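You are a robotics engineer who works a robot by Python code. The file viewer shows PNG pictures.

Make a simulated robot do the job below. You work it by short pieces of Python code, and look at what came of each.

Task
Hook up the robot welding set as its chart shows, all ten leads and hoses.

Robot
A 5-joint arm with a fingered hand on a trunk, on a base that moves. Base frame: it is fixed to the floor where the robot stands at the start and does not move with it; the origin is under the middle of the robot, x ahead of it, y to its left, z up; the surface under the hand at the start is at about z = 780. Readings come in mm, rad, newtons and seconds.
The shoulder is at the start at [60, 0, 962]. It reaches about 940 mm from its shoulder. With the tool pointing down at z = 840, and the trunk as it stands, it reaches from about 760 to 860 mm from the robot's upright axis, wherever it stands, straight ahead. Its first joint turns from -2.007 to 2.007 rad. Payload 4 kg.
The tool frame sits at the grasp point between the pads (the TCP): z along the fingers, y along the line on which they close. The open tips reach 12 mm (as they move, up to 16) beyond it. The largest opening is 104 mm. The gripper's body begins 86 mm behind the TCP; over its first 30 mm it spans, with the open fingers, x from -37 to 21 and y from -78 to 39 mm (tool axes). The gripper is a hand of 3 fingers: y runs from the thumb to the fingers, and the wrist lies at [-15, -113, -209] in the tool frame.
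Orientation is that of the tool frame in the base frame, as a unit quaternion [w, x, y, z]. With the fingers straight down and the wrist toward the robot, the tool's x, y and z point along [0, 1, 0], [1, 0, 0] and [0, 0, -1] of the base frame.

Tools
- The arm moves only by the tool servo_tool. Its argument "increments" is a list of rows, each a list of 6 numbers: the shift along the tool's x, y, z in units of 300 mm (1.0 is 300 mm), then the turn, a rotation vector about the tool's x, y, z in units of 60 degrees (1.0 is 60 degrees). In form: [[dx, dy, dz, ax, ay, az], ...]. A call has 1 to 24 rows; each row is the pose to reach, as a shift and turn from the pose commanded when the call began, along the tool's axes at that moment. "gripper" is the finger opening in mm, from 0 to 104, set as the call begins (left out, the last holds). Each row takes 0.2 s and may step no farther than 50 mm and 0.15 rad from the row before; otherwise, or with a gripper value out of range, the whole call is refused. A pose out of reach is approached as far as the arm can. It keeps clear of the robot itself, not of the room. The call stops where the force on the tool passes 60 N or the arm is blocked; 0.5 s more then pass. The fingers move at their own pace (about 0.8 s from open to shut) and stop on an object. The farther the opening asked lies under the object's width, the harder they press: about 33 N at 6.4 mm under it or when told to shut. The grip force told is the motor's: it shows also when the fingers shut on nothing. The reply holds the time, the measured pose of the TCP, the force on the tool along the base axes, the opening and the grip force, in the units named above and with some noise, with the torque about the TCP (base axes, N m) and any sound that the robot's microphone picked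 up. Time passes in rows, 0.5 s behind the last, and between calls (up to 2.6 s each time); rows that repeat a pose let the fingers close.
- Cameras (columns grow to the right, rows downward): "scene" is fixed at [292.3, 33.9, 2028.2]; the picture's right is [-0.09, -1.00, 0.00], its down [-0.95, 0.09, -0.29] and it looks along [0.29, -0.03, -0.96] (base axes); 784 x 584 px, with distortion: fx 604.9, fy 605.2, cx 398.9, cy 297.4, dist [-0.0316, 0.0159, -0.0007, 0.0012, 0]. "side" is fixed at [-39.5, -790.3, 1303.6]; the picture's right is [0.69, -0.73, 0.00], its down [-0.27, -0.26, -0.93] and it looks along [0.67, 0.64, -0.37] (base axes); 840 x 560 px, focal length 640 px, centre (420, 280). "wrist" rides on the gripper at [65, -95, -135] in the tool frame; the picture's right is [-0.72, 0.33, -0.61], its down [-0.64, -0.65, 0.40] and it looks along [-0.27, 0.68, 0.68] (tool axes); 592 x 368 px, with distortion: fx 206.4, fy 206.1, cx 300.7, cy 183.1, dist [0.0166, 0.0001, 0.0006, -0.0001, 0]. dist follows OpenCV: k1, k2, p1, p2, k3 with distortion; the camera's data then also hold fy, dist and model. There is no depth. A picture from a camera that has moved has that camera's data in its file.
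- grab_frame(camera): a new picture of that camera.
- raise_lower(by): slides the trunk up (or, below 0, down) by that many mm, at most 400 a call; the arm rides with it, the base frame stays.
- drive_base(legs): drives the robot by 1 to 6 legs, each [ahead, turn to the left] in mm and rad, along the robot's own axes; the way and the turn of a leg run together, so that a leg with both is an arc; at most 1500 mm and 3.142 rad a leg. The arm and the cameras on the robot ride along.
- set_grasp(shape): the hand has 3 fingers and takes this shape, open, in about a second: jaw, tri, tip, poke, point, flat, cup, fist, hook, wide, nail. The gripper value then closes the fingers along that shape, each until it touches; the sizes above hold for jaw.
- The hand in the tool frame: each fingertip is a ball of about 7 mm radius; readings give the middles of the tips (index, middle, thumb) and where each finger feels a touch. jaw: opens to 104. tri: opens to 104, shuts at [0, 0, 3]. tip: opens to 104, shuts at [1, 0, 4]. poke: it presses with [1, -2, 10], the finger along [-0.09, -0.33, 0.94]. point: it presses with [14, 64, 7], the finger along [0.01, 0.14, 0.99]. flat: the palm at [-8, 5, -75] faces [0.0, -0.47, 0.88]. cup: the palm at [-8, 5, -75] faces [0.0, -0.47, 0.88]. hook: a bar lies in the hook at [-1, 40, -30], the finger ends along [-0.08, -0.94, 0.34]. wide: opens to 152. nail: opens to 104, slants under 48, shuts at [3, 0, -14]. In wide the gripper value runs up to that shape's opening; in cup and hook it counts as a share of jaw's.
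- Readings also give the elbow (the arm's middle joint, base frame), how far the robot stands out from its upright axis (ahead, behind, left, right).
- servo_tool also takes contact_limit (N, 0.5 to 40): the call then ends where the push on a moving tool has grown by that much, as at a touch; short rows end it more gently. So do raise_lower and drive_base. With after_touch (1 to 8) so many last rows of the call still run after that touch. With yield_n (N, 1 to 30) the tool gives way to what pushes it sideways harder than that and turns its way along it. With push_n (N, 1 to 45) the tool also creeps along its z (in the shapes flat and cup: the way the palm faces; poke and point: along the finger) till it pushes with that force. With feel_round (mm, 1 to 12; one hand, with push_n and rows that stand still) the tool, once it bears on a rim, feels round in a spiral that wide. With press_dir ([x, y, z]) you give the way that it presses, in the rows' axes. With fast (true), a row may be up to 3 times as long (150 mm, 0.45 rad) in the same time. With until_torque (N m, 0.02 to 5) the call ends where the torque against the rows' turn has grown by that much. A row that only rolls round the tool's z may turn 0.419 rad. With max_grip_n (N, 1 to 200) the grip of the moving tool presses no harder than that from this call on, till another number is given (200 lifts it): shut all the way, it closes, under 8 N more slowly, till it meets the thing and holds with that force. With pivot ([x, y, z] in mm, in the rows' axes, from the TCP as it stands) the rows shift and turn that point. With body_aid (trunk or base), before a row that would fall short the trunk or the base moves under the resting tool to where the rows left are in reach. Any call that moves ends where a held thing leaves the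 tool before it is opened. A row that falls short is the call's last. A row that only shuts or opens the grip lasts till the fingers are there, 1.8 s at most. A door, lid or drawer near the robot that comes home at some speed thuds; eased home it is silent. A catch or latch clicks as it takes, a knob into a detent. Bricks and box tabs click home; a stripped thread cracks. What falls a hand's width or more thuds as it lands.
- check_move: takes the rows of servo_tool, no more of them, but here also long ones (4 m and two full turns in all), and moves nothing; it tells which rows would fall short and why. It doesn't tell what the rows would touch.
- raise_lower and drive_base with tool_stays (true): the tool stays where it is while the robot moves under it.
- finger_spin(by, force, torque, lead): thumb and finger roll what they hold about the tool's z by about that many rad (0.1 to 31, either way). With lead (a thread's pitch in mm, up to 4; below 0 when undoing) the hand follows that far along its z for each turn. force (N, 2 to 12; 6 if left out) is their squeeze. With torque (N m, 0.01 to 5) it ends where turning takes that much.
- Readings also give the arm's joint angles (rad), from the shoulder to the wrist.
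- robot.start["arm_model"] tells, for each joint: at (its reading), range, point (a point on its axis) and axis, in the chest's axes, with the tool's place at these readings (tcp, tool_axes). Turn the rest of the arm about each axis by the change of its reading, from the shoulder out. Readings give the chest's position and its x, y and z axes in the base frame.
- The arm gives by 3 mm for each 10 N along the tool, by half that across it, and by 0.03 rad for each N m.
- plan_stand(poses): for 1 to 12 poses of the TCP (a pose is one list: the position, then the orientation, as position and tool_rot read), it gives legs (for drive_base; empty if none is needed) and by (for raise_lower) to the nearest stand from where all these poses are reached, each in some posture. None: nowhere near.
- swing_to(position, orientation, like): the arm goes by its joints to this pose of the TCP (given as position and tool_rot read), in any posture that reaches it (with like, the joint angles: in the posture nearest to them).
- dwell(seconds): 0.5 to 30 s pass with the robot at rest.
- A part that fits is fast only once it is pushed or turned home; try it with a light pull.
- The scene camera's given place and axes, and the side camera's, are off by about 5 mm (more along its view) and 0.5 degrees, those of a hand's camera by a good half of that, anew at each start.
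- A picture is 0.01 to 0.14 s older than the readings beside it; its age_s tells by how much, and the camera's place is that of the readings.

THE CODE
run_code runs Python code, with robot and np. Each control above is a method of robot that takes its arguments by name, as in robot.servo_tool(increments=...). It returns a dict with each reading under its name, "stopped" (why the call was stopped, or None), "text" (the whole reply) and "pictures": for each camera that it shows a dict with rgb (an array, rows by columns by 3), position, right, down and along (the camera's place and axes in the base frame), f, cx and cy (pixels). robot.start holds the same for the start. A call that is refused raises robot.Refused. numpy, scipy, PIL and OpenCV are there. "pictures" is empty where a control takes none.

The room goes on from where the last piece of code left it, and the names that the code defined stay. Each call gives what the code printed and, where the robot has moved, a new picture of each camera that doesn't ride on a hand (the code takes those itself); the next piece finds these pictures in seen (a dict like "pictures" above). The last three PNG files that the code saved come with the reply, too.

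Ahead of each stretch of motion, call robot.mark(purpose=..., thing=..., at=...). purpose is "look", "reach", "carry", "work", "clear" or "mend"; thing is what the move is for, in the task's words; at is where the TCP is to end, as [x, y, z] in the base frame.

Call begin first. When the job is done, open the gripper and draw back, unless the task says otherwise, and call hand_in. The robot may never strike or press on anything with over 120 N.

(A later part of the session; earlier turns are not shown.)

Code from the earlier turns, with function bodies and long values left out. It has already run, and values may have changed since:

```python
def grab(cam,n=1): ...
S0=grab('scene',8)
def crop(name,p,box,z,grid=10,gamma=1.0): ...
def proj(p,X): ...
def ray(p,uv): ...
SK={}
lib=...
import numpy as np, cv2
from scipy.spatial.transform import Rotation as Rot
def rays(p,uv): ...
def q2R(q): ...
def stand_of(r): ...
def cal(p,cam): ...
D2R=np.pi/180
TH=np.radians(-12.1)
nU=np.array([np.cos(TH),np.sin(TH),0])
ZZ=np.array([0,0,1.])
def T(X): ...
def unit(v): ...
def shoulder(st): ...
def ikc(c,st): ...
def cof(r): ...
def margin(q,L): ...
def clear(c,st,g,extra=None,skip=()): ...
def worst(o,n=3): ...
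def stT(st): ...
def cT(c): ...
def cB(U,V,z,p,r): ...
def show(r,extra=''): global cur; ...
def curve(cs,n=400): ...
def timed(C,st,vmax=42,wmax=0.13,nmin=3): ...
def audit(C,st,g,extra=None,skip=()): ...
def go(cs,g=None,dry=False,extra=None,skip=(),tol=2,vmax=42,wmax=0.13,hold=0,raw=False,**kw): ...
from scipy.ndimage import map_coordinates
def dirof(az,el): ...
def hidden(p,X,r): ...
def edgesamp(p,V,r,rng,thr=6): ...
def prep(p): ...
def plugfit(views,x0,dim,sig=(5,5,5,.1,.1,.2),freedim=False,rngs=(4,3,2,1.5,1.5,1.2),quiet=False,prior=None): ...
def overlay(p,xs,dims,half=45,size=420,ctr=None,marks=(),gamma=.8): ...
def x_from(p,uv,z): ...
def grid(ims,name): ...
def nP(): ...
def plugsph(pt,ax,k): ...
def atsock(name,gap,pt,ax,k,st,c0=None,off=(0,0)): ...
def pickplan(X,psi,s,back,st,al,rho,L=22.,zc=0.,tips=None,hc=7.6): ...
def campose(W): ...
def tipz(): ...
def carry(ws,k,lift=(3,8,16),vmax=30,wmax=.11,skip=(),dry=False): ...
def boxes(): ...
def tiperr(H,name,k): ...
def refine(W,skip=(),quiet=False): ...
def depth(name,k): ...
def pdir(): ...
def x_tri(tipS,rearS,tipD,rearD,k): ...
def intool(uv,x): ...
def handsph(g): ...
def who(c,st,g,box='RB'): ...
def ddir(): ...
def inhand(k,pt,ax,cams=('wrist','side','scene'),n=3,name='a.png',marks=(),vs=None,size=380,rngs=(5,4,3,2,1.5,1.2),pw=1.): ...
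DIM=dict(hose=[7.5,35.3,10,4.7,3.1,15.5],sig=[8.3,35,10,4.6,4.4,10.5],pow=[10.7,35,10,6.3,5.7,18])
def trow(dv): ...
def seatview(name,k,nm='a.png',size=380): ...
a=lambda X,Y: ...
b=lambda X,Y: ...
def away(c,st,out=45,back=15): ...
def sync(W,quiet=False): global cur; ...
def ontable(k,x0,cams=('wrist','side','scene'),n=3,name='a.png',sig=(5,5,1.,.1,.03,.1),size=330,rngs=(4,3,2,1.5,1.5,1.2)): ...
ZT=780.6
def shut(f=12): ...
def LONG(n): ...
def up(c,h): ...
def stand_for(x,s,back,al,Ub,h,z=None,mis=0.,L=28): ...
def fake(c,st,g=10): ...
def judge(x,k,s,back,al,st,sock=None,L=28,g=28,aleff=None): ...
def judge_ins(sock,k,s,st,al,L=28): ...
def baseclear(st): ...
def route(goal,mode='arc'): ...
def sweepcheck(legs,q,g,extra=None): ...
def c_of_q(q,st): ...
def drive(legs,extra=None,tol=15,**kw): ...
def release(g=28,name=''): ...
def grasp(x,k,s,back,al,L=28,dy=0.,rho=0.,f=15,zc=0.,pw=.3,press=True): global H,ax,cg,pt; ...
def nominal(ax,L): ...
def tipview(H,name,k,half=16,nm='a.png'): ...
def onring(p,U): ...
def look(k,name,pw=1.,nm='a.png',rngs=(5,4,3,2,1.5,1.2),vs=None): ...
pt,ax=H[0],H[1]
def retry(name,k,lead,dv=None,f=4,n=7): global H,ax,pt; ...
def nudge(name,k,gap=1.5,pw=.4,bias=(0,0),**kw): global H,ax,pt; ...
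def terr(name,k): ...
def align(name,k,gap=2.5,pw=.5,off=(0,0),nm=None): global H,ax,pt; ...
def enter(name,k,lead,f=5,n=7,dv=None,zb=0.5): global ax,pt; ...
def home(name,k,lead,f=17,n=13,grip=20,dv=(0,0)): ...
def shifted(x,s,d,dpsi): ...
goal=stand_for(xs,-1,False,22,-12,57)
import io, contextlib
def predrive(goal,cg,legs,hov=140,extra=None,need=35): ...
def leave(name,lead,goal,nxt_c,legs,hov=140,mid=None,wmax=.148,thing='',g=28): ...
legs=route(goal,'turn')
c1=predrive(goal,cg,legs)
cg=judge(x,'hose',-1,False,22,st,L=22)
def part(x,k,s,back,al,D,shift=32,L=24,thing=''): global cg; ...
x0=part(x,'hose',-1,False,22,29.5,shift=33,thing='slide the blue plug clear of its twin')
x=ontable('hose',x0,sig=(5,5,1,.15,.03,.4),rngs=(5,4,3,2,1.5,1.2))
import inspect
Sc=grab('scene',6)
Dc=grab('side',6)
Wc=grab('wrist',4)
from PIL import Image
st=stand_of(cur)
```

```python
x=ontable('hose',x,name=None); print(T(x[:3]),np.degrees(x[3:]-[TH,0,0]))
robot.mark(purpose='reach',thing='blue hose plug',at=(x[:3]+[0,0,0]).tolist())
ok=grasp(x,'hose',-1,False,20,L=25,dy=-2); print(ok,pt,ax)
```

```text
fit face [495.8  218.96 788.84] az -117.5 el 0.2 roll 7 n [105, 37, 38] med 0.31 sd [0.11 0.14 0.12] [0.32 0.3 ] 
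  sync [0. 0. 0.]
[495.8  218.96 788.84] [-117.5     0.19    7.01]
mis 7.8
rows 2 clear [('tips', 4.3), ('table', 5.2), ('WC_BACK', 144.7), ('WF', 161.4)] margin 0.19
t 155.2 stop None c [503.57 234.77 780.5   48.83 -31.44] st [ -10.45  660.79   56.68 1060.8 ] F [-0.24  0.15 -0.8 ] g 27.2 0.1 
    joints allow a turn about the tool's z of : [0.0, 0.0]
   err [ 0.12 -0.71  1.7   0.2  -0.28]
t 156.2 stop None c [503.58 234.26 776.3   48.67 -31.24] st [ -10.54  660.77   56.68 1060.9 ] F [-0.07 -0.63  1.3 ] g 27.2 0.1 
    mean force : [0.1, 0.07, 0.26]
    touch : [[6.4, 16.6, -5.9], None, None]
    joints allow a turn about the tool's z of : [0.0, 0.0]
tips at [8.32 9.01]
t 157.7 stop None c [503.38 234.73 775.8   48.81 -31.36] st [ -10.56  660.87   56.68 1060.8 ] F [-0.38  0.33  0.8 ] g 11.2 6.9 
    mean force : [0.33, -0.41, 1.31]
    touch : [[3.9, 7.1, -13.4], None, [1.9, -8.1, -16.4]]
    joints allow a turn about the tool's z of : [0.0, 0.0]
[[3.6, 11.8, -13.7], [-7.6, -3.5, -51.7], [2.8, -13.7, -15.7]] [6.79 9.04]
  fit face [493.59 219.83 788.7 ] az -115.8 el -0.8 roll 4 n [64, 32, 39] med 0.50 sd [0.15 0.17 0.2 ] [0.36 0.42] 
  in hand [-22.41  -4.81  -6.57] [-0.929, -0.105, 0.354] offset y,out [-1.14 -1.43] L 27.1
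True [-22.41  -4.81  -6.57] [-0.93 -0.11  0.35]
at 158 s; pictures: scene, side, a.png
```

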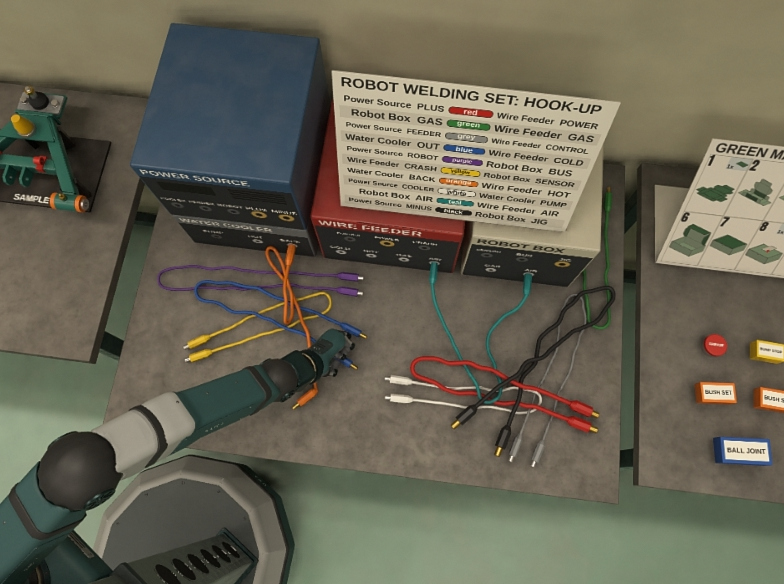

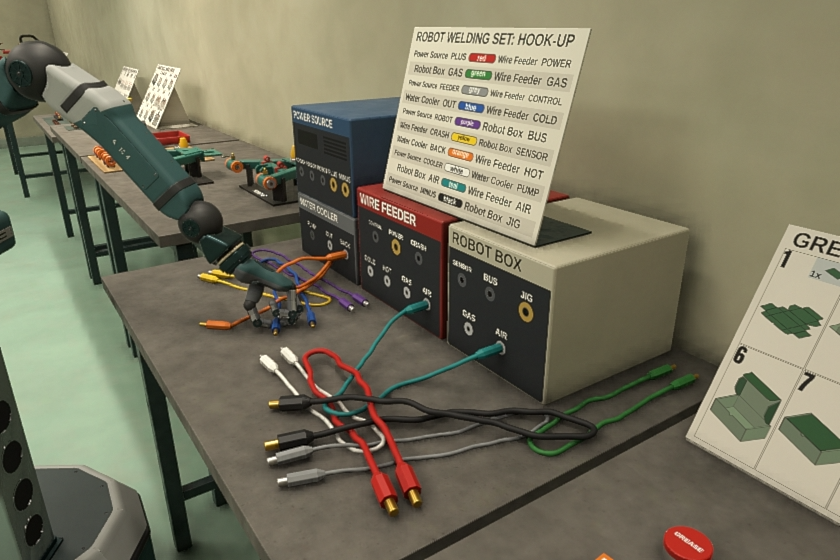

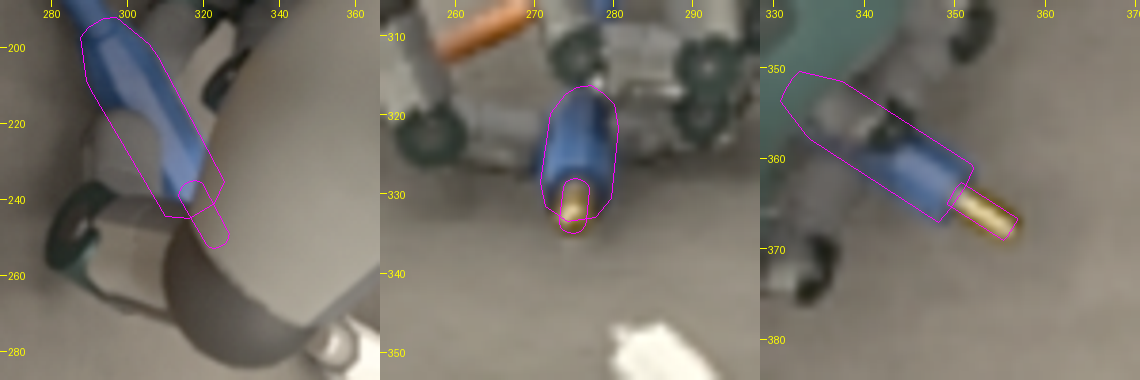

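```python
st=stand_of(cur); c0=cof(cur)
cp=atsock('WC_OUT',14,pt,ax,'hose',st); ci=atsock('WC_OUT',-DIM['hose'][5],pt,ax,'hose',st,c0=cp)
print(cT(cp),cT(ci),worst(clear(ci,st,12,skip=('WC_OUT',))[0],3),ikc(ci,st)[2], DIM)
w1=cB(500,270,870,50,-15); w2=cB(540,400,905,58,20); w3=cp+np.r_[-nP()*45+ZZ*22,0,0]
carry([w1,w2,w3,cp],'hose',dry=True)
crop('a.png',Dc,(230,220,380,340),7,0,1.0) if False else None
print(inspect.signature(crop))
```

```text
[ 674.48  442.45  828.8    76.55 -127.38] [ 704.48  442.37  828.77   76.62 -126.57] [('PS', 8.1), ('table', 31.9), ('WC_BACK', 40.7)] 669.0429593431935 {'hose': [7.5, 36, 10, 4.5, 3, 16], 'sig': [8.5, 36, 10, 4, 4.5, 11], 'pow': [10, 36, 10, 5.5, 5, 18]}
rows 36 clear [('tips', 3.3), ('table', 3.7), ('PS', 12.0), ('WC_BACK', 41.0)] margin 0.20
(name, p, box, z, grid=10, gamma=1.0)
at 158 s; pictures: none, as the robot has not moved
```

```python
w1=cB(510,270,875,55,-50); w2=cB(555,400,905,68,-100); w3=cp+np.r_[-nP()*45+ZZ*25,0,0]
carry([w1,w2,w3,cp],'hose',dry=True)
robot.mark(purpose='carry',thing='blue hose plug to Water Cooler OUT',at=cp[:3].tolist())
st=stand_of(cur); c0=cof(cur); pre=[c0+np.r_[ZZ*l,0,0] for l in (3,8,16)]
C=timed(curve([pre[-1],w1,w2,w3,cp]),st,30,.11); print(len(C))
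go(pre+list(C),raw=True,extra=plugsph(pt,ax,'hose'),tol=-1.5,max_grip_n=20)
print(cur['fingertips'],cur['finger_force'])
H=look('hose','WC_OUT',pw=.7)
```

```text
rows 26 clear [('tips', 3.3), ('table', 3.7), ('PS', 12.0), ('WC_BACK', 41.0)] margin 0.20
23
rows 26 clear [('tips', 3.3), ('table', 3.7), ('PS', 12.0), ('WC_BACK', 41.0)] margin 0.20
t 160.7 stop None c [530.56 337.41 891.7   61.55 -76.93] st [ -10.45  660.79   56.68 1060.8 ] F [-0.27 -0.16 -1.1 ] g 8.6 20.1 
    touch : [[5.8, 5.8, -14.7], None, [2.1, -7.9, -15.4]]
    joints allow a turn about the tool's z of : [0.0, 0.0]
t 163.8 stop None c [ 675.73  443.6   829.6    76.52 -126.67] st [ -10.54  660.77   56.68 1060.8 ] F [-0.68 -0.66 -0.1 ] g 8.4 8.8 
    touch : [[4.4, 6.4, -13.5], None, [2.3, -9.5, -14.5]]
    joints allow a turn about the tool's z of : [0.0, 0.0]
   err [ 1.25  1.15  0.8  -0.03  0.71]
[[2.7, 10.5, -14.7], [-7.7, -1.6, -58.2], [3.1, -13.1, -15.2]] 8.8
Traceback (most recent call last):
  File "code85", line 8, in <module>
    H=look('hose','WC_OUT',pw=.7)
  File "code70", line 15, in look
    if vs is None: vs=[(refine(grab('wrist',4)),'wrist'),(grab('side',6),'side'),(grab('scene',6),'scene')]
                        ~~~~~~^^^^^^^^^^^^^^^^^
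  File "code33", line 7, in refine
    v=SK[n]-Wc['position']
      ~~^^^
KeyError: 'grasp'
at 164 s; pictures: scene, side
```

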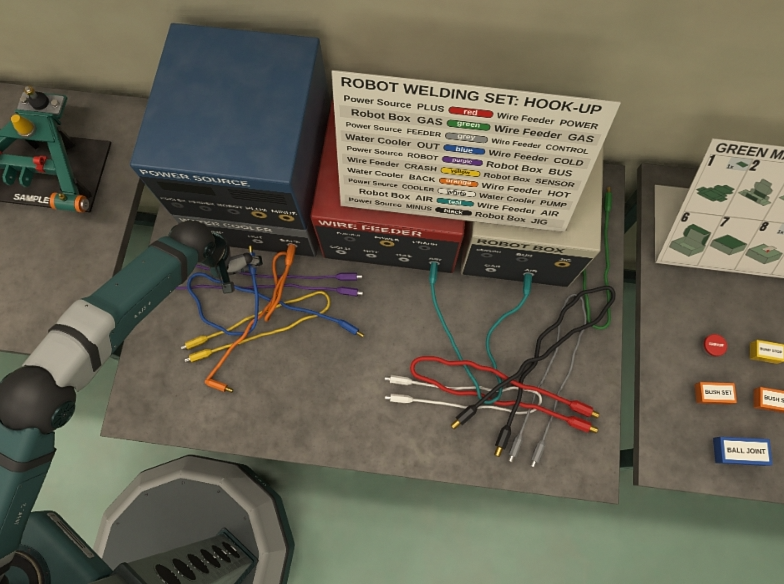

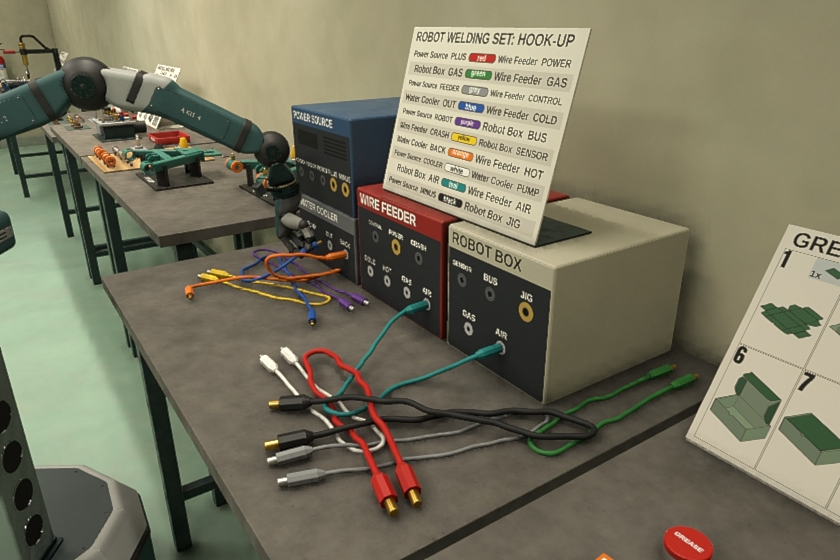

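```python
names=list(SK.keys())
H=look('hose','WC_OUT',pw=.7)
Wq=grab('wrist',4); Image.fromarray(Wq['rgb']).resize((1184,736),Image.LANCZOS).save('w.png')
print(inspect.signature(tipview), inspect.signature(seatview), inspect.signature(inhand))
```

```text
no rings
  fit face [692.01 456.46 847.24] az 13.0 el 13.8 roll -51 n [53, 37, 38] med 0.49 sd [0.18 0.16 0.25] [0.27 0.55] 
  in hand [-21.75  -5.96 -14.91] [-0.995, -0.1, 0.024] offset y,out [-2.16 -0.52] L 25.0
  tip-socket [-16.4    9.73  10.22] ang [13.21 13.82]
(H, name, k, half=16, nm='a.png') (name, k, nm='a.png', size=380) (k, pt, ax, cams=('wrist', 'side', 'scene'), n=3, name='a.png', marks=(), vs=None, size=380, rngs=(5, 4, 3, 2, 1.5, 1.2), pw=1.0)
at 164 s; pictures: a.png, w.png
```

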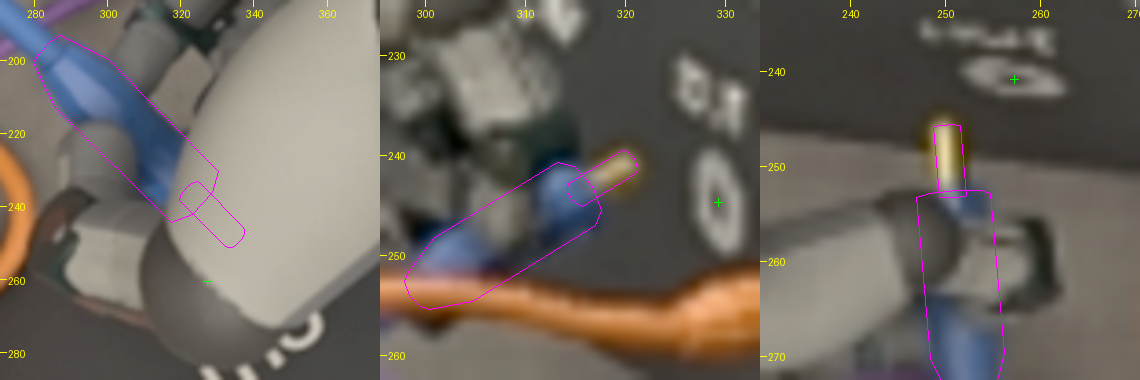

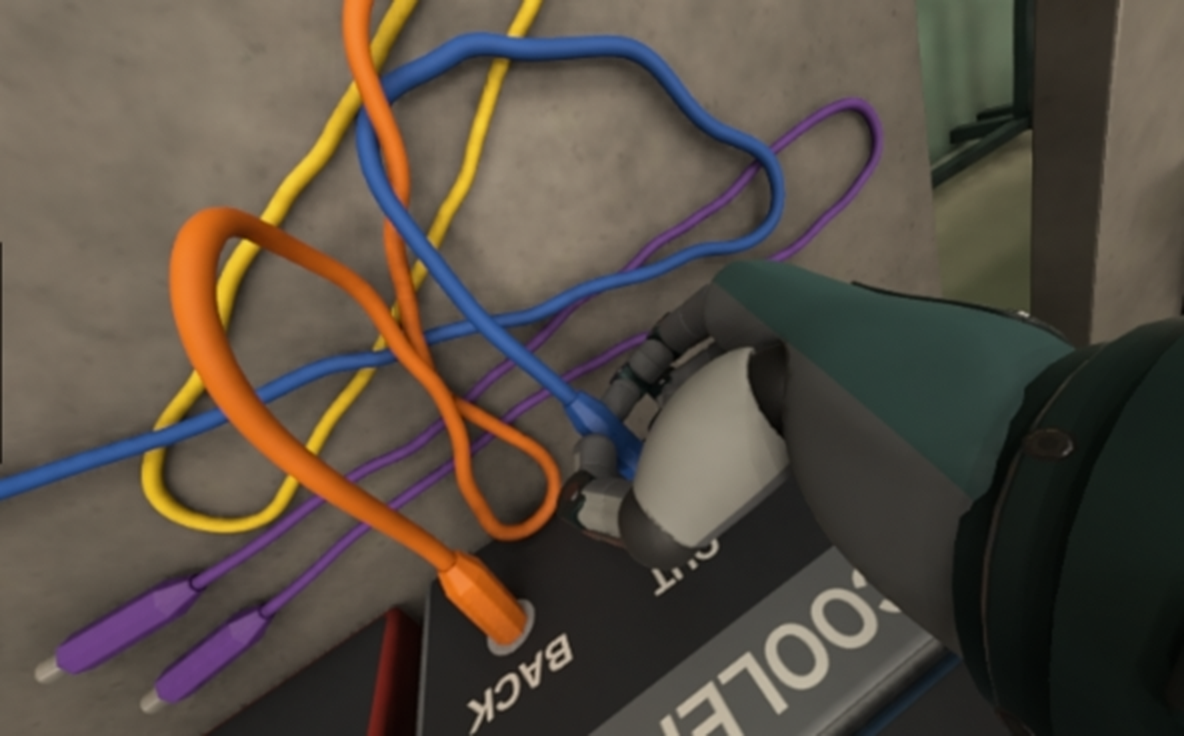

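```python
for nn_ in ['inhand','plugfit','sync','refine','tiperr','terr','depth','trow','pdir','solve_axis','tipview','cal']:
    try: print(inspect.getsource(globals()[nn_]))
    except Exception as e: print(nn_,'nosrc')
pt,ax=H[0],H[1]; st=stand_of(cur); c0=cof(cur)
tip=pt+16*ax
for dl in (0,5,8,10,12,15,20):
    axv=Rot.from_rotvec([0,dl*D2R,0]).apply(ax); ptv=tip-16*axv
    c=atsock('WC_OUT',-6,ptv,axv,'hose',st,c0=c0)
    print(dl,axv,cT(c),worst(clear(c,st,12,skip=('WC_OUT',))[0],2),ikc(c,st)[2])
print(lib[:200] if isinstance(lib,str) else type(lib))
```

```text
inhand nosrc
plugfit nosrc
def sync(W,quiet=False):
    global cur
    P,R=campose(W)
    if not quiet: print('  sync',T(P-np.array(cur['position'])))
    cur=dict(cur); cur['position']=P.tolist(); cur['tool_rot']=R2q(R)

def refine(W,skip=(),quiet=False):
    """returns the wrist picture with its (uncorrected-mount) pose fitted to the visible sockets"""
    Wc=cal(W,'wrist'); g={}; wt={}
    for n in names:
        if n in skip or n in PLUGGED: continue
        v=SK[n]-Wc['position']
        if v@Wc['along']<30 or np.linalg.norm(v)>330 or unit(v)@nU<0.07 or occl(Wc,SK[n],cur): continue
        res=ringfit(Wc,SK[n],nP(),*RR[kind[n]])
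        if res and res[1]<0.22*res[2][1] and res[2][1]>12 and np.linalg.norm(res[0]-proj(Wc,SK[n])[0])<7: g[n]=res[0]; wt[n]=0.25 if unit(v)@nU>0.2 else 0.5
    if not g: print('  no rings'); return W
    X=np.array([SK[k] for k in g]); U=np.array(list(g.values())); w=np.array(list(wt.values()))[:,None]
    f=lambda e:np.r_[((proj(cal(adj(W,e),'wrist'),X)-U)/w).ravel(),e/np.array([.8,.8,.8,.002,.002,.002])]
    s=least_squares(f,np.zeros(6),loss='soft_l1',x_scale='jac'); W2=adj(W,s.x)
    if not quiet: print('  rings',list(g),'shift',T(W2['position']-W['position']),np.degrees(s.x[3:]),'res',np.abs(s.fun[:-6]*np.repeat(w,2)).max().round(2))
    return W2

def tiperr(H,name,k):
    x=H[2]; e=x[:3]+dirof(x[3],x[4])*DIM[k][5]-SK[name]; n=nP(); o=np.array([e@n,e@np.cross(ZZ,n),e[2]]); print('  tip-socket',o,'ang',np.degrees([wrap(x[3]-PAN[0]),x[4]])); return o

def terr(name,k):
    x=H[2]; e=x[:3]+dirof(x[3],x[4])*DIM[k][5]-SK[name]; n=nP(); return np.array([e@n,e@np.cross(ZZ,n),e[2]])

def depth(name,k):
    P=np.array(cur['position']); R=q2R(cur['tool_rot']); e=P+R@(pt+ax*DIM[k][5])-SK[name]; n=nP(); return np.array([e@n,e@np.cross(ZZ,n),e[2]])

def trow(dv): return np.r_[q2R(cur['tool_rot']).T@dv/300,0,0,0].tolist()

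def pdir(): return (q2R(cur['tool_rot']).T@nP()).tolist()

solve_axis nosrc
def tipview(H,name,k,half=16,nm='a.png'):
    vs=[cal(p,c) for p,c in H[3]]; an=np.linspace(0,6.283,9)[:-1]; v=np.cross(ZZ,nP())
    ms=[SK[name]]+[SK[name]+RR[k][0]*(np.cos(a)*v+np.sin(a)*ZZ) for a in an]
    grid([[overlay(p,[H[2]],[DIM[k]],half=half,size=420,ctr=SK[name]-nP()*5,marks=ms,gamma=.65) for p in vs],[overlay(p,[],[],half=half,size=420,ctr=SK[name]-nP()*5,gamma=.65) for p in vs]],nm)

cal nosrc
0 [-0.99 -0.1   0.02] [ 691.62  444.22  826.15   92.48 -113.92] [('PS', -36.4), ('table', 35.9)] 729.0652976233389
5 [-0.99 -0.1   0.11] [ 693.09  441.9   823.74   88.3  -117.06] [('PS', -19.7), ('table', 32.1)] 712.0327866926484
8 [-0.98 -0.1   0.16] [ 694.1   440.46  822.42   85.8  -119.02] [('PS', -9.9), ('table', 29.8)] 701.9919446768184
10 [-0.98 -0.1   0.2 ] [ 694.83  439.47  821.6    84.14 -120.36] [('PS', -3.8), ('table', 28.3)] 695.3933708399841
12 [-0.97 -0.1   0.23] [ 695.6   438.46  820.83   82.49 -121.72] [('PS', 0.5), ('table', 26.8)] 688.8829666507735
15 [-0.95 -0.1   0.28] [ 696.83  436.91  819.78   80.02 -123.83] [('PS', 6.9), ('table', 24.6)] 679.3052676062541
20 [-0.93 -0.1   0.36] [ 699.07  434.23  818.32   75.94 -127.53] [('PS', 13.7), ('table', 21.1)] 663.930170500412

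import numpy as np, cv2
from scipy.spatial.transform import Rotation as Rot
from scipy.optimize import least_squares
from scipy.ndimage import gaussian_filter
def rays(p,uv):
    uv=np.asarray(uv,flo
at 164 s; pictures: none, as the robot has not moved
```

```python
def virt(pt,ax,k,dl):
    axv=Rot.from_rotvec([0,-np.sign(ax[0])*dl*D2R,0]).apply(ax); l=DIM[k][5]; return pt+l*ax-l*axv,axv
pt,ax=H[0],H[1]; sync(H[3][0][0],True); st=stand_of(cur); c0=cof(cur)
ptv,axv=virt(pt,ax,'hose',14)
cp=atsock('WC_OUT',3.5,ptv,axv,'hose',st,c0=c0)
go([cp],vmax=8,wmax=.07,tol=-3,g=0,max_grip_n=20)
print(cur['fingertips'],cur['finger_force'])
H=look('hose','WC_OUT',pw=.5,nm=None,rngs=(3,2,1.5,1.2,1.2)); tipview(H,'WC_OUT','hose')
```

```text
rows 4 clear [('PS', 14.3), ('table', 29.3), ('WC_BACK', 35.0), ('tips', 38.4)] margin 0.19
t 165.1 stop None c [ 687.14  435.21  821.5    80.59 -123.95] st [ -10.56  660.87   56.68 1060.8 ] F [-0.82 -0.48  0.4 ] g 8.3 9.2 
    touch : [[4.5, 5.9, -13.9], None, [3.3, -8.9, -14.8]]
    joints allow a turn about the tool's z of : [0.0, 0.0]
   err [ 0.23 -2.25  1.38 -0.24 -0.57]
[[2.7, 10.5, -14.7], [-7.7, -1.6, -58.2], [3.1, -13.1, -15.2]] 9.2
  no rings
  fit face [705.04 444.84 838.11] az 9.6 el 7.2 roll -43 n [64, 22, 28] med 0.57 sd [0.18 0.2  0.42] [0.34 0.83] 
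  in hand [-21.53  -6.37 -15.6 ] [-0.996, -0.059, 0.069] offset y,out [-3.68 -2.25] L 24.6
  tip-socket [-2.79 -2.68 -0.74] ang [9.8  7.16]
at 165 s; pictures: scene, side, a.png
```

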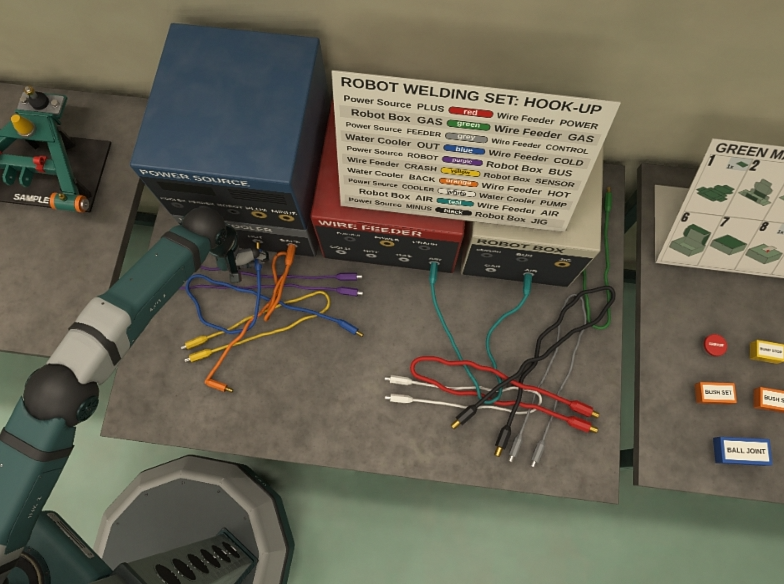

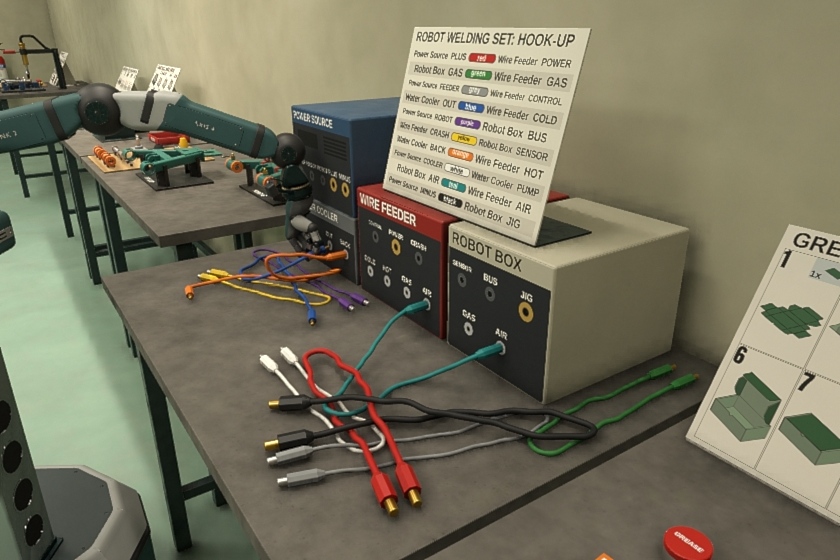

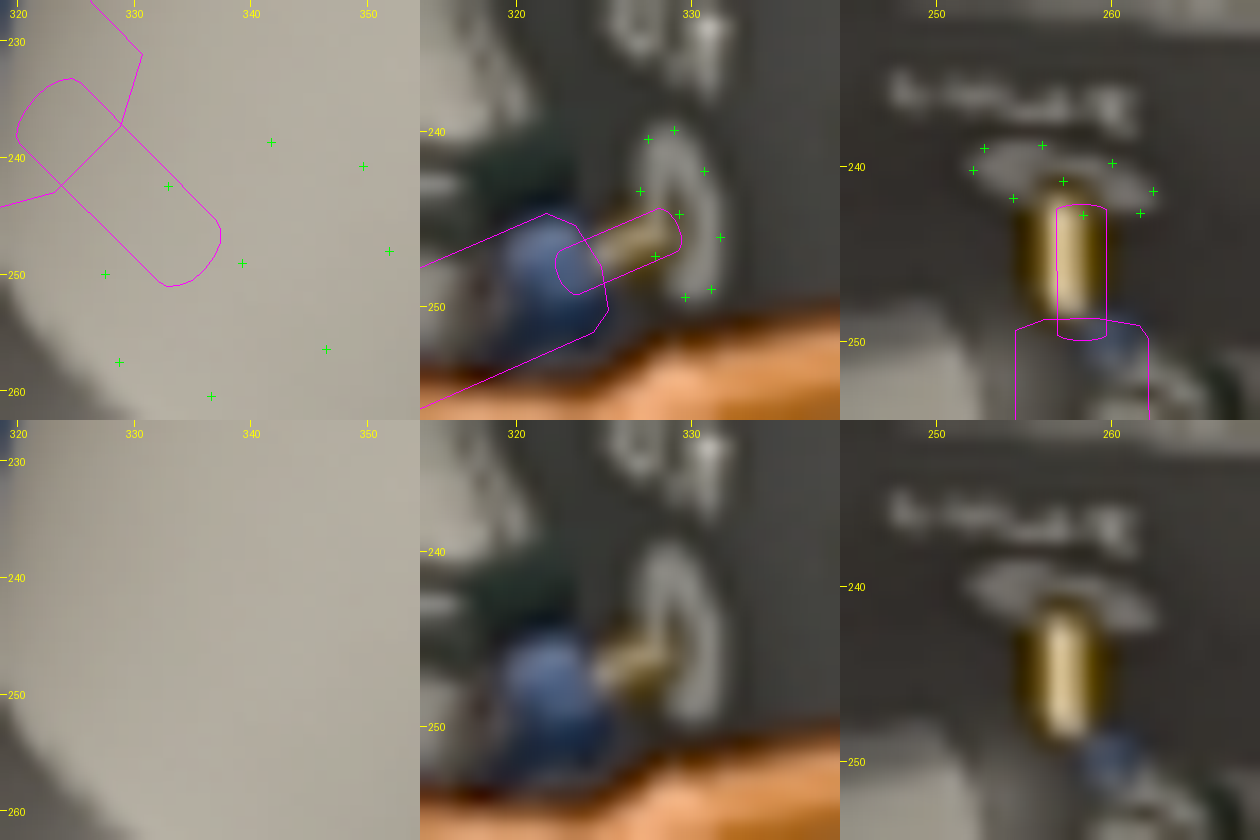

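```python
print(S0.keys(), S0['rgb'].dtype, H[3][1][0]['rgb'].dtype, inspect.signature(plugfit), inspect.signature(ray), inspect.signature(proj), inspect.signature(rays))
Dn=cal(H[3][1][0],'side'); Sn=cal(H[3][2][0],'scene')
def patch(p,c,h=14,z=14,img=None):
    im=(p['rgb'] if img is None else img).astype(np.float32); u,v=np.round(c).astype(int)
    a=np.clip(im[v-h:v+h+1,u-h:u+h+1],0,255).astype(np.uint8)
    return Image.fromarray(a).resize(((2*h+1)*z,)*2,Image.NEAREST)
Y_=lambda p:np.repeat((p['rgb'].astype(float)@[.299,.587,.114])[...,None],3,2)*1.4
cS=proj(Sn,SK['WC_OUT']-nP()*10)[0]; cD=proj(Dn,SK['WC_OUT']-nP()*10)[0]
grid([[patch(Sn,cS),patch(Sn,cS,img=Y_(Sn)),patch(Sc,cS,img=Y_(Sc))],[patch(Dn,cD),patch(Dn,cD,img=Y_(Dn)),patch(Dc,cD,img=Y_(Dc))]],'a.png')
grid([[patch(Sc,(499,450)),patch(Sc,(456,424)),patch(Sc,(594,429))],[patch(Dc,(392,505)),patch(Dc,(272,443)),patch(Sc,(297,404))]],'b.png')
print(cS,cD)
```

```text
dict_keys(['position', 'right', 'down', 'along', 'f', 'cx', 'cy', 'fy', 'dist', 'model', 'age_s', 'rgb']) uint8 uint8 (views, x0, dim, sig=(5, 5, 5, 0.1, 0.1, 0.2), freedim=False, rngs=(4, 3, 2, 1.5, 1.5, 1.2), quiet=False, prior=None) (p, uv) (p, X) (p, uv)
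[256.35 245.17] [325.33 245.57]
at 165 s; pictures: a.png, b.png
```

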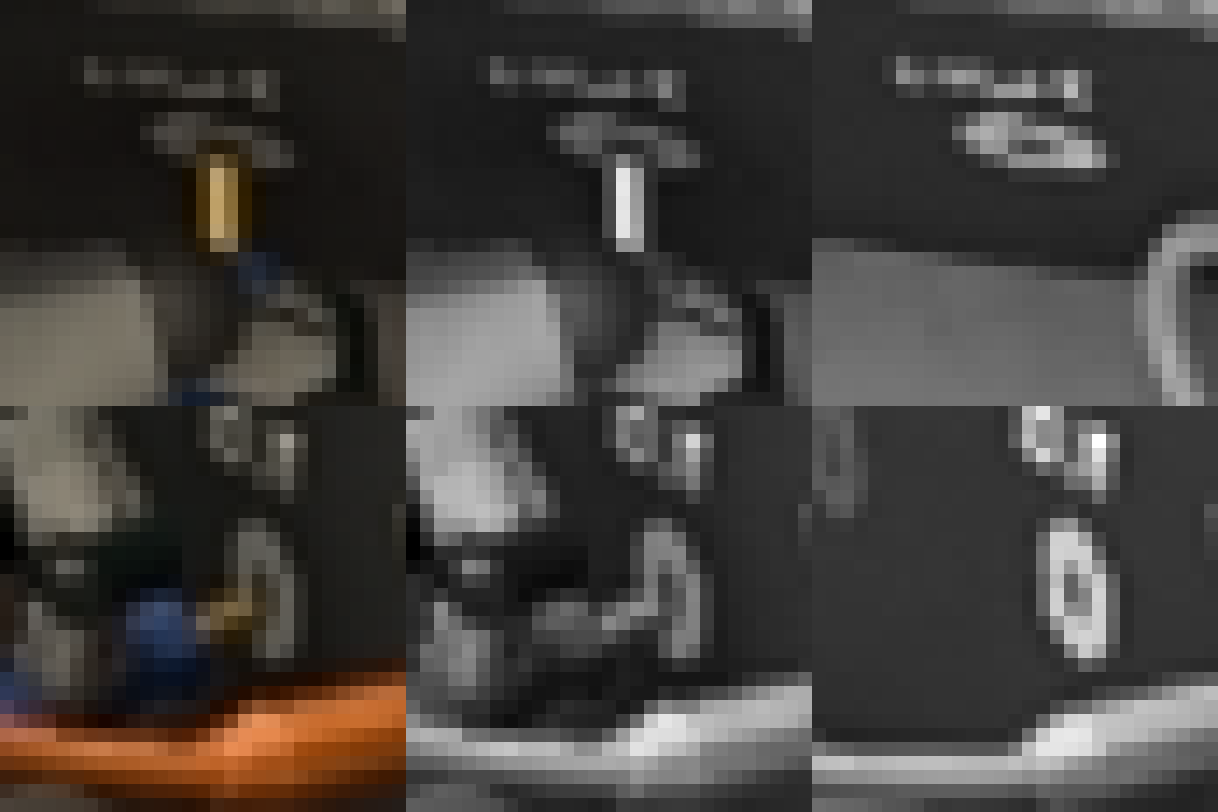

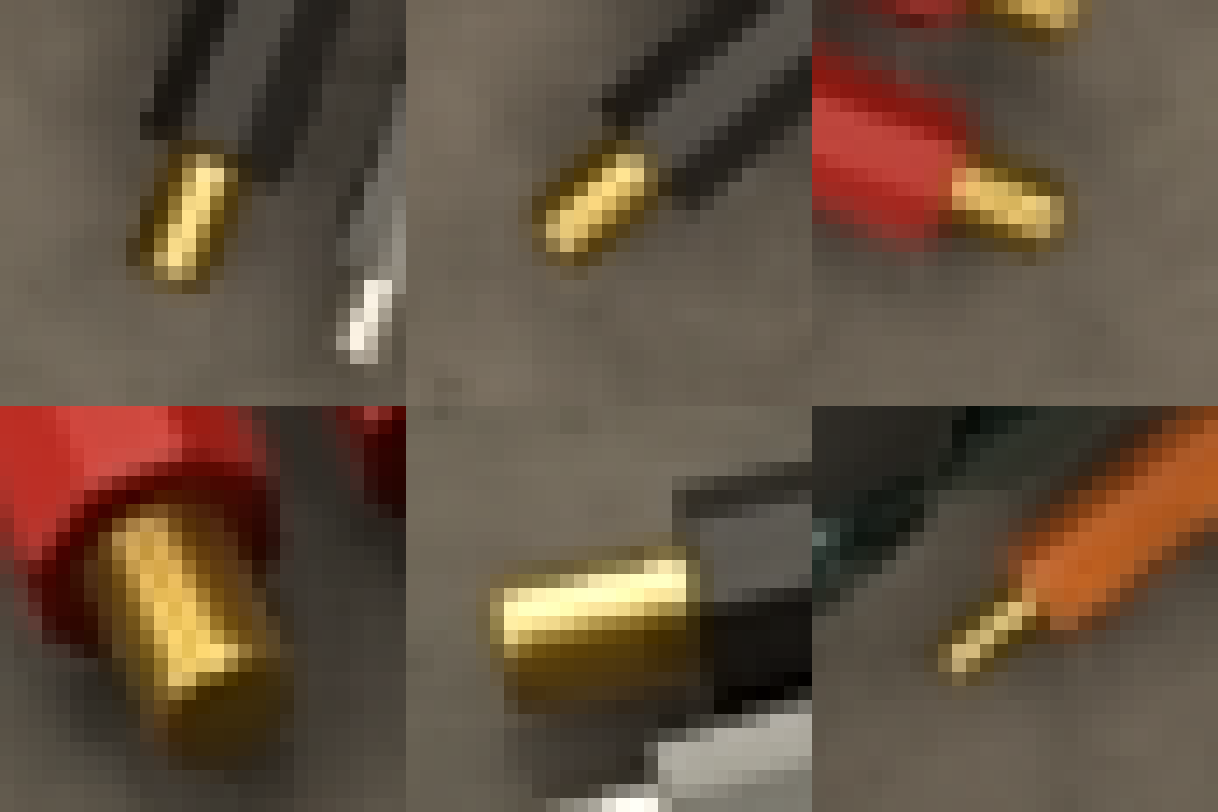

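```python
def stripe(p,x,k,s0,s1,quiet=False):
    d=dirof(x[3],x[4]); r=DIM[k][4]; X0=x[:3]+d*(s0+s1)/2; v=unit(np.array(p['position'])-X0); n=unit(np.cross(d,v))
    vp=unit(v-d*(v@d)); th=np.arctan2(ZZ@n,ZZ@vp); g=r*.95*np.sin(th/2)
    Yi=p['rgb'].astype(float)@[.299,.587,.114]; ts=np.arange(-r-4.5,r+4.51,.25); out=[]; o=0
    for it in range(3):
        out=[]
        for s in np.linspace(s0,s1,5):
            uv=proj(p,x[:3]+d*s+n*(ts[:,None]+g+o)); y=map_coordinates(Yi,[uv[:,1],uv[:,0]],order=3)
            w=np.clip(y-(y.min()+.35*(y[np.abs(ts)<r+1].max()-y.min())),0,None)*(np.abs(ts)<r+1.5); out.append(o+(w*ts).sum()/w.sum())
        o=np.mean(out)
    if not quiet: print('  stripe',np.round(out,2),'th %.0f'%np.degrees(th))
    return n,o
def pinfix(H,k,sD=(5,10),sS=(5,12),use=(1,2)):
    x=H[2].copy(); d=dirof(x[3],x[4]); A=[d]; b=[0]
    for i in use:
        p,c=H[3][i]; n,o=stripe(cal(p,c),x,k,*(sD if c=='side' else sS)); A.append(n); b.append(o)
    dl=np.linalg.lstsq(np.array(A),np.array(b),rcond=None)[0]; print('  pin shift',T(dl)); return dl
def shiftH(H,dl):
    x=H[2].copy(); x[:3]+=dl; R=q2R(cur['tool_rot']); return (H[0]+R.T@dl,H[1],x)+tuple(H[3:])
dl=pinfix(H,'hose'); H2=shiftH(H,dl); tiperr(H2,'WC_OUT','hose'); print(len(H))
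tipview(H2,'WC_OUT','hose')
```

```text
stripe [1.18 1.05 0.93 0.83 0.8 ] th -63
  stripe [-1.75 -1.93 -1.91 -1.94 -1.97] th -12
  pin shift [-0.12  2.46 -2.28]
  tip-socket [-2.93 -0.22 -3.02] ang [9.8  7.16]
4
at 165 s; pictures: a.png
```

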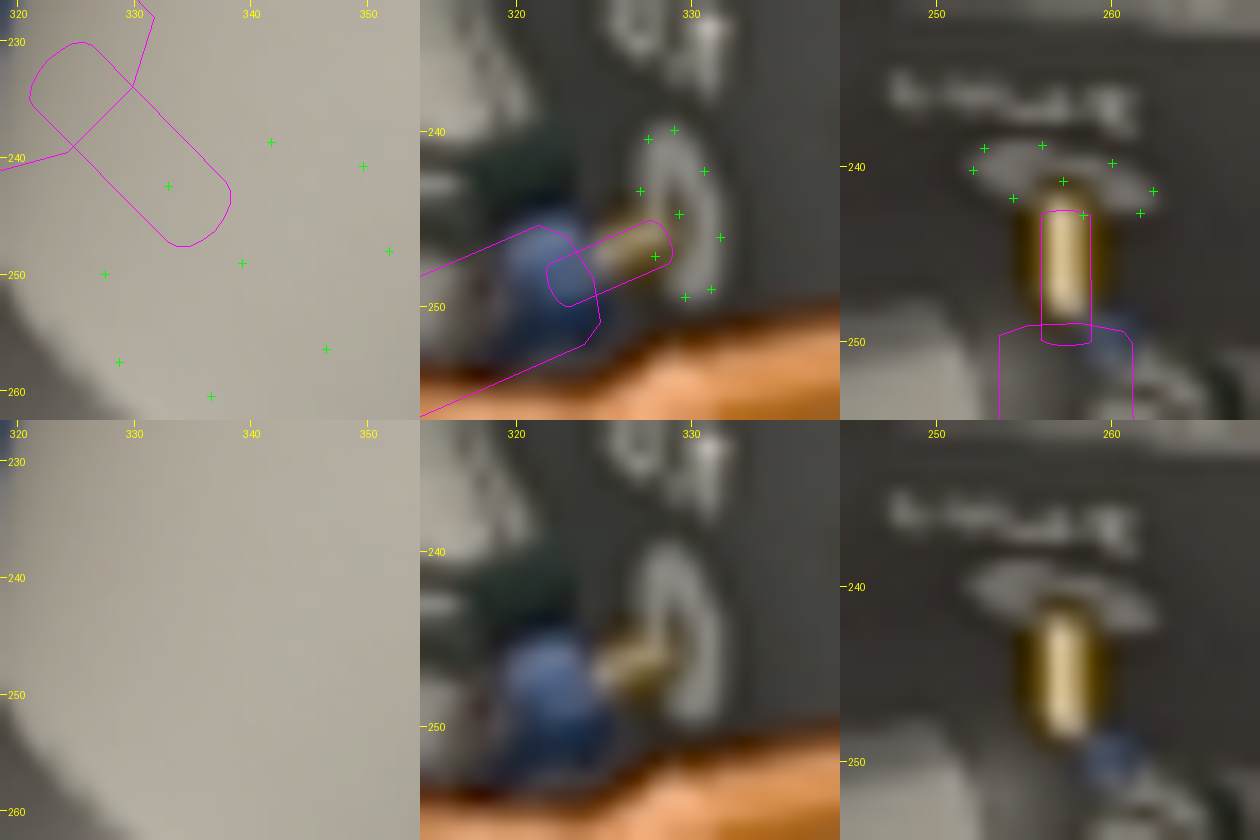

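```python
H=shiftH(H,dl*np.array([1,1,.65])); print(terr('WC_OUT','hose'))
pt,ax=H[0],H[1]; e=depth('WC_OUT','hose'); print(e)
robot.mark(purpose='work',thing='blue plug into Water Cooler OUT',at=(np.array(cur['position'])+nP()*19).tolist())
d=0.3*np.cross(ZZ,nP())+2.0*ZZ
show(robot.servo_tool(increments=[trow(d)]))
show(robot.servo_tool(increments=[[0]*6]*6,push_n=4,press_dir=pdir())); print(depth('WC_OUT','hose'))
H=look('hose','WC_OUT',pw=.4,nm=None,rngs=(2,1.5,1.2,1.2)); tipview(H,'WC_OUT','hose')
```

```text
[-2.93 -0.22 -2.23]
[-3.76  0.6  -0.22]
t 165.6 stop None c [ 686.51  435.28  822.9    80.59 -123.95] st [ -10.54  660.77   56.68 1060.8 ] F [-1.08  0.28 -0.5 ] g 8.3 8.6 
    touch : [[4.5, 5.3, -14.4], None, [2.6, -8.2, -14.0]]
    joints allow a turn about the tool's z of : [0.0, 0.0]
t 167.2 stop None c [ 690.62  435.65  822.6    80.59 -123.81] st [ -10.54  660.77   56.68 1060.8 ] F [-1.66 -0.36  1.2 ] g 8.3 8.8 
    mean force : [-0.76, -0.15, 0.01]
    touch : [[4.2, 6.2, -13.9], None, [2.6, -9.0, -15.4]]
    joints allow a turn about the tool's z of : [0.0, 0.0]
[-0.28  1.06  0.88]
  no rings
  fit face [705.49 444.9  840.03] az 10.8 el 11.4 roll -57 n [70, 20, 26] med 0.90 sd [0.28 0.18 0.69] [0.27 1.31] 
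  in hand [-19.35  -6.54 -15.88] [-0.996, -0.094, -0.0] offset y,out [-3.14 -0.85] L 22.6
  tip-socket [-2.59 -2.33  2.35] ang [11.  11.4]
at 167 s; pictures: scene, side, a.png
```

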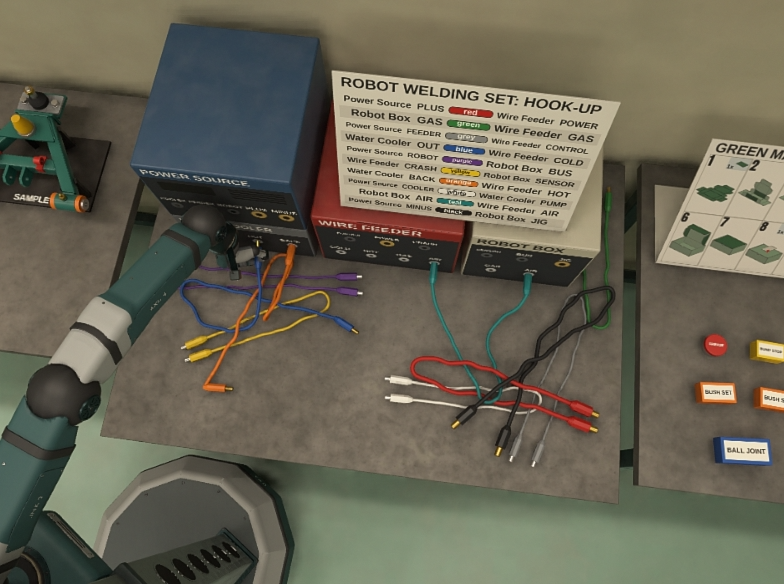

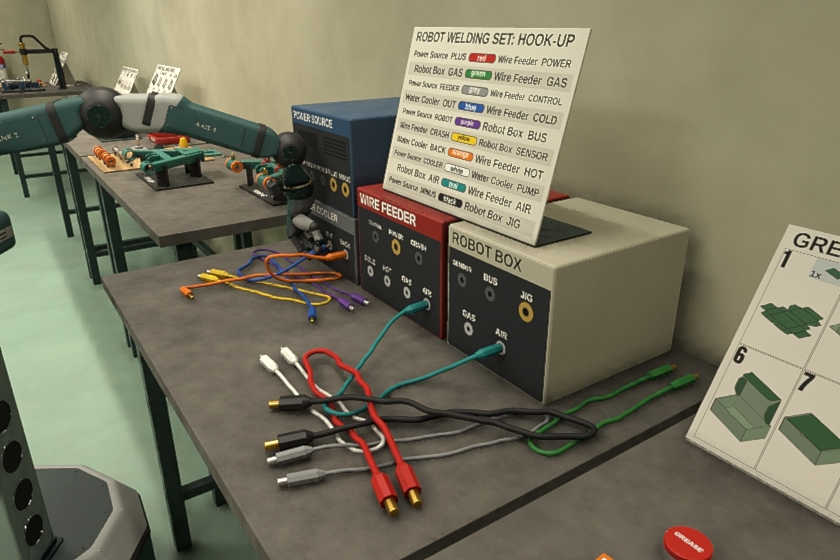

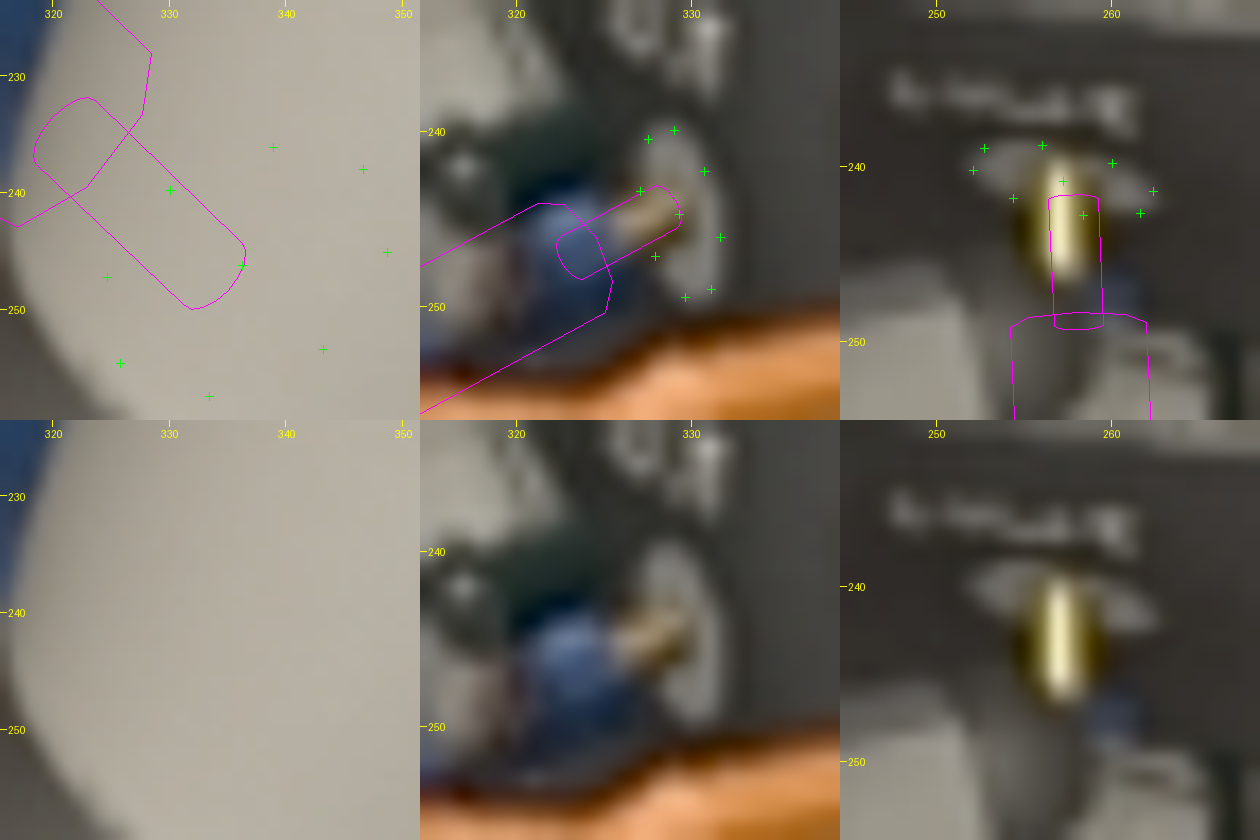

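```python
def pinends(p,x,k):
    """along-axis offset (mm, as seen) of the bright stripe's tip end"""
    d=dirof(x[3],x[4]); r=DIM[k][4]; l=DIM[k][5]; X0=x[:3]+d*l/2; v=unit(np.array(p['position'])-X0); n=unit(np.cross(d,v)); vp=unit(v-d*(v@d)); th=np.arctan2(ZZ@n,ZZ@vp)/2
    top=r*(vp*np.cos(th)+n*np.sin(th)); Yi=p['rgb'].astype(float)@[.299,.587,.114]; ss=np.arange(-6,l+9,1.)
    uv=proj(p,x[:3]+top+d*ss[:,None]); y=map_coordinates(Yi,[uv[:,1],uv[:,0]],order=3); print('  along',dict(zip(ss.astype(int).tolist(),y.round().astype(int).tolist())))
H2=H
for it in range(2):
    dl=pinfix(H2,'hose',sD=(7,12),sS=(7,13)); H2=shiftH(H2,dl)
tiperr(H2,'WC_OUT','hose'); pinends(cal(*H[3][2]),H2[2],'hose')
Wq=H[3][0][0]; Image.fromarray(Wq['rgb']).resize((1184,736),Image.LANCZOS).save('w.png')
grid([[overlay(cal(Wq,'wrist'),[H2[2]],[DIM['hose']],size=600,marks=[SK['WC_BACK']])]],'b.png')
```

```text
stripe [0.71 0.9  0.9  1.04 1.19] th -61
  stripe [-1.33 -1.53 -1.57 -1.54 -1.49] th -12
  pin shift [ 0.06  2.02 -2.15]
  stripe [-1.16 -0.42 -0.04 -0.06  0.05] th -61
  stripe [ 0.27 -0.   -0.08 -0.06 -0.02] th -12
  pin shift [-0.06 -0.12  0.43]
  tip-socket [-2.61 -0.43  0.63] ang [11.  11.4]
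  along {-6: 30, -5: 30, -4: 31, -3: 32, -2: 32, -1: 31, 0: 31, 1: 30, 2: 28, 3: 25, 4: 28, 5: 48, 6: 84, 7: 132, 8: 179, 9: 210, 10: 219, 11: 217, 12: 217, 13: 217, 14: 215, 15: 212, 16: 210, 17: 200, 18: 173, 19: 133, 20: 91, 21: 56, 22: 30, 23: 17, 24: 23}
at 167 s; pictures: w.png, b.png
```

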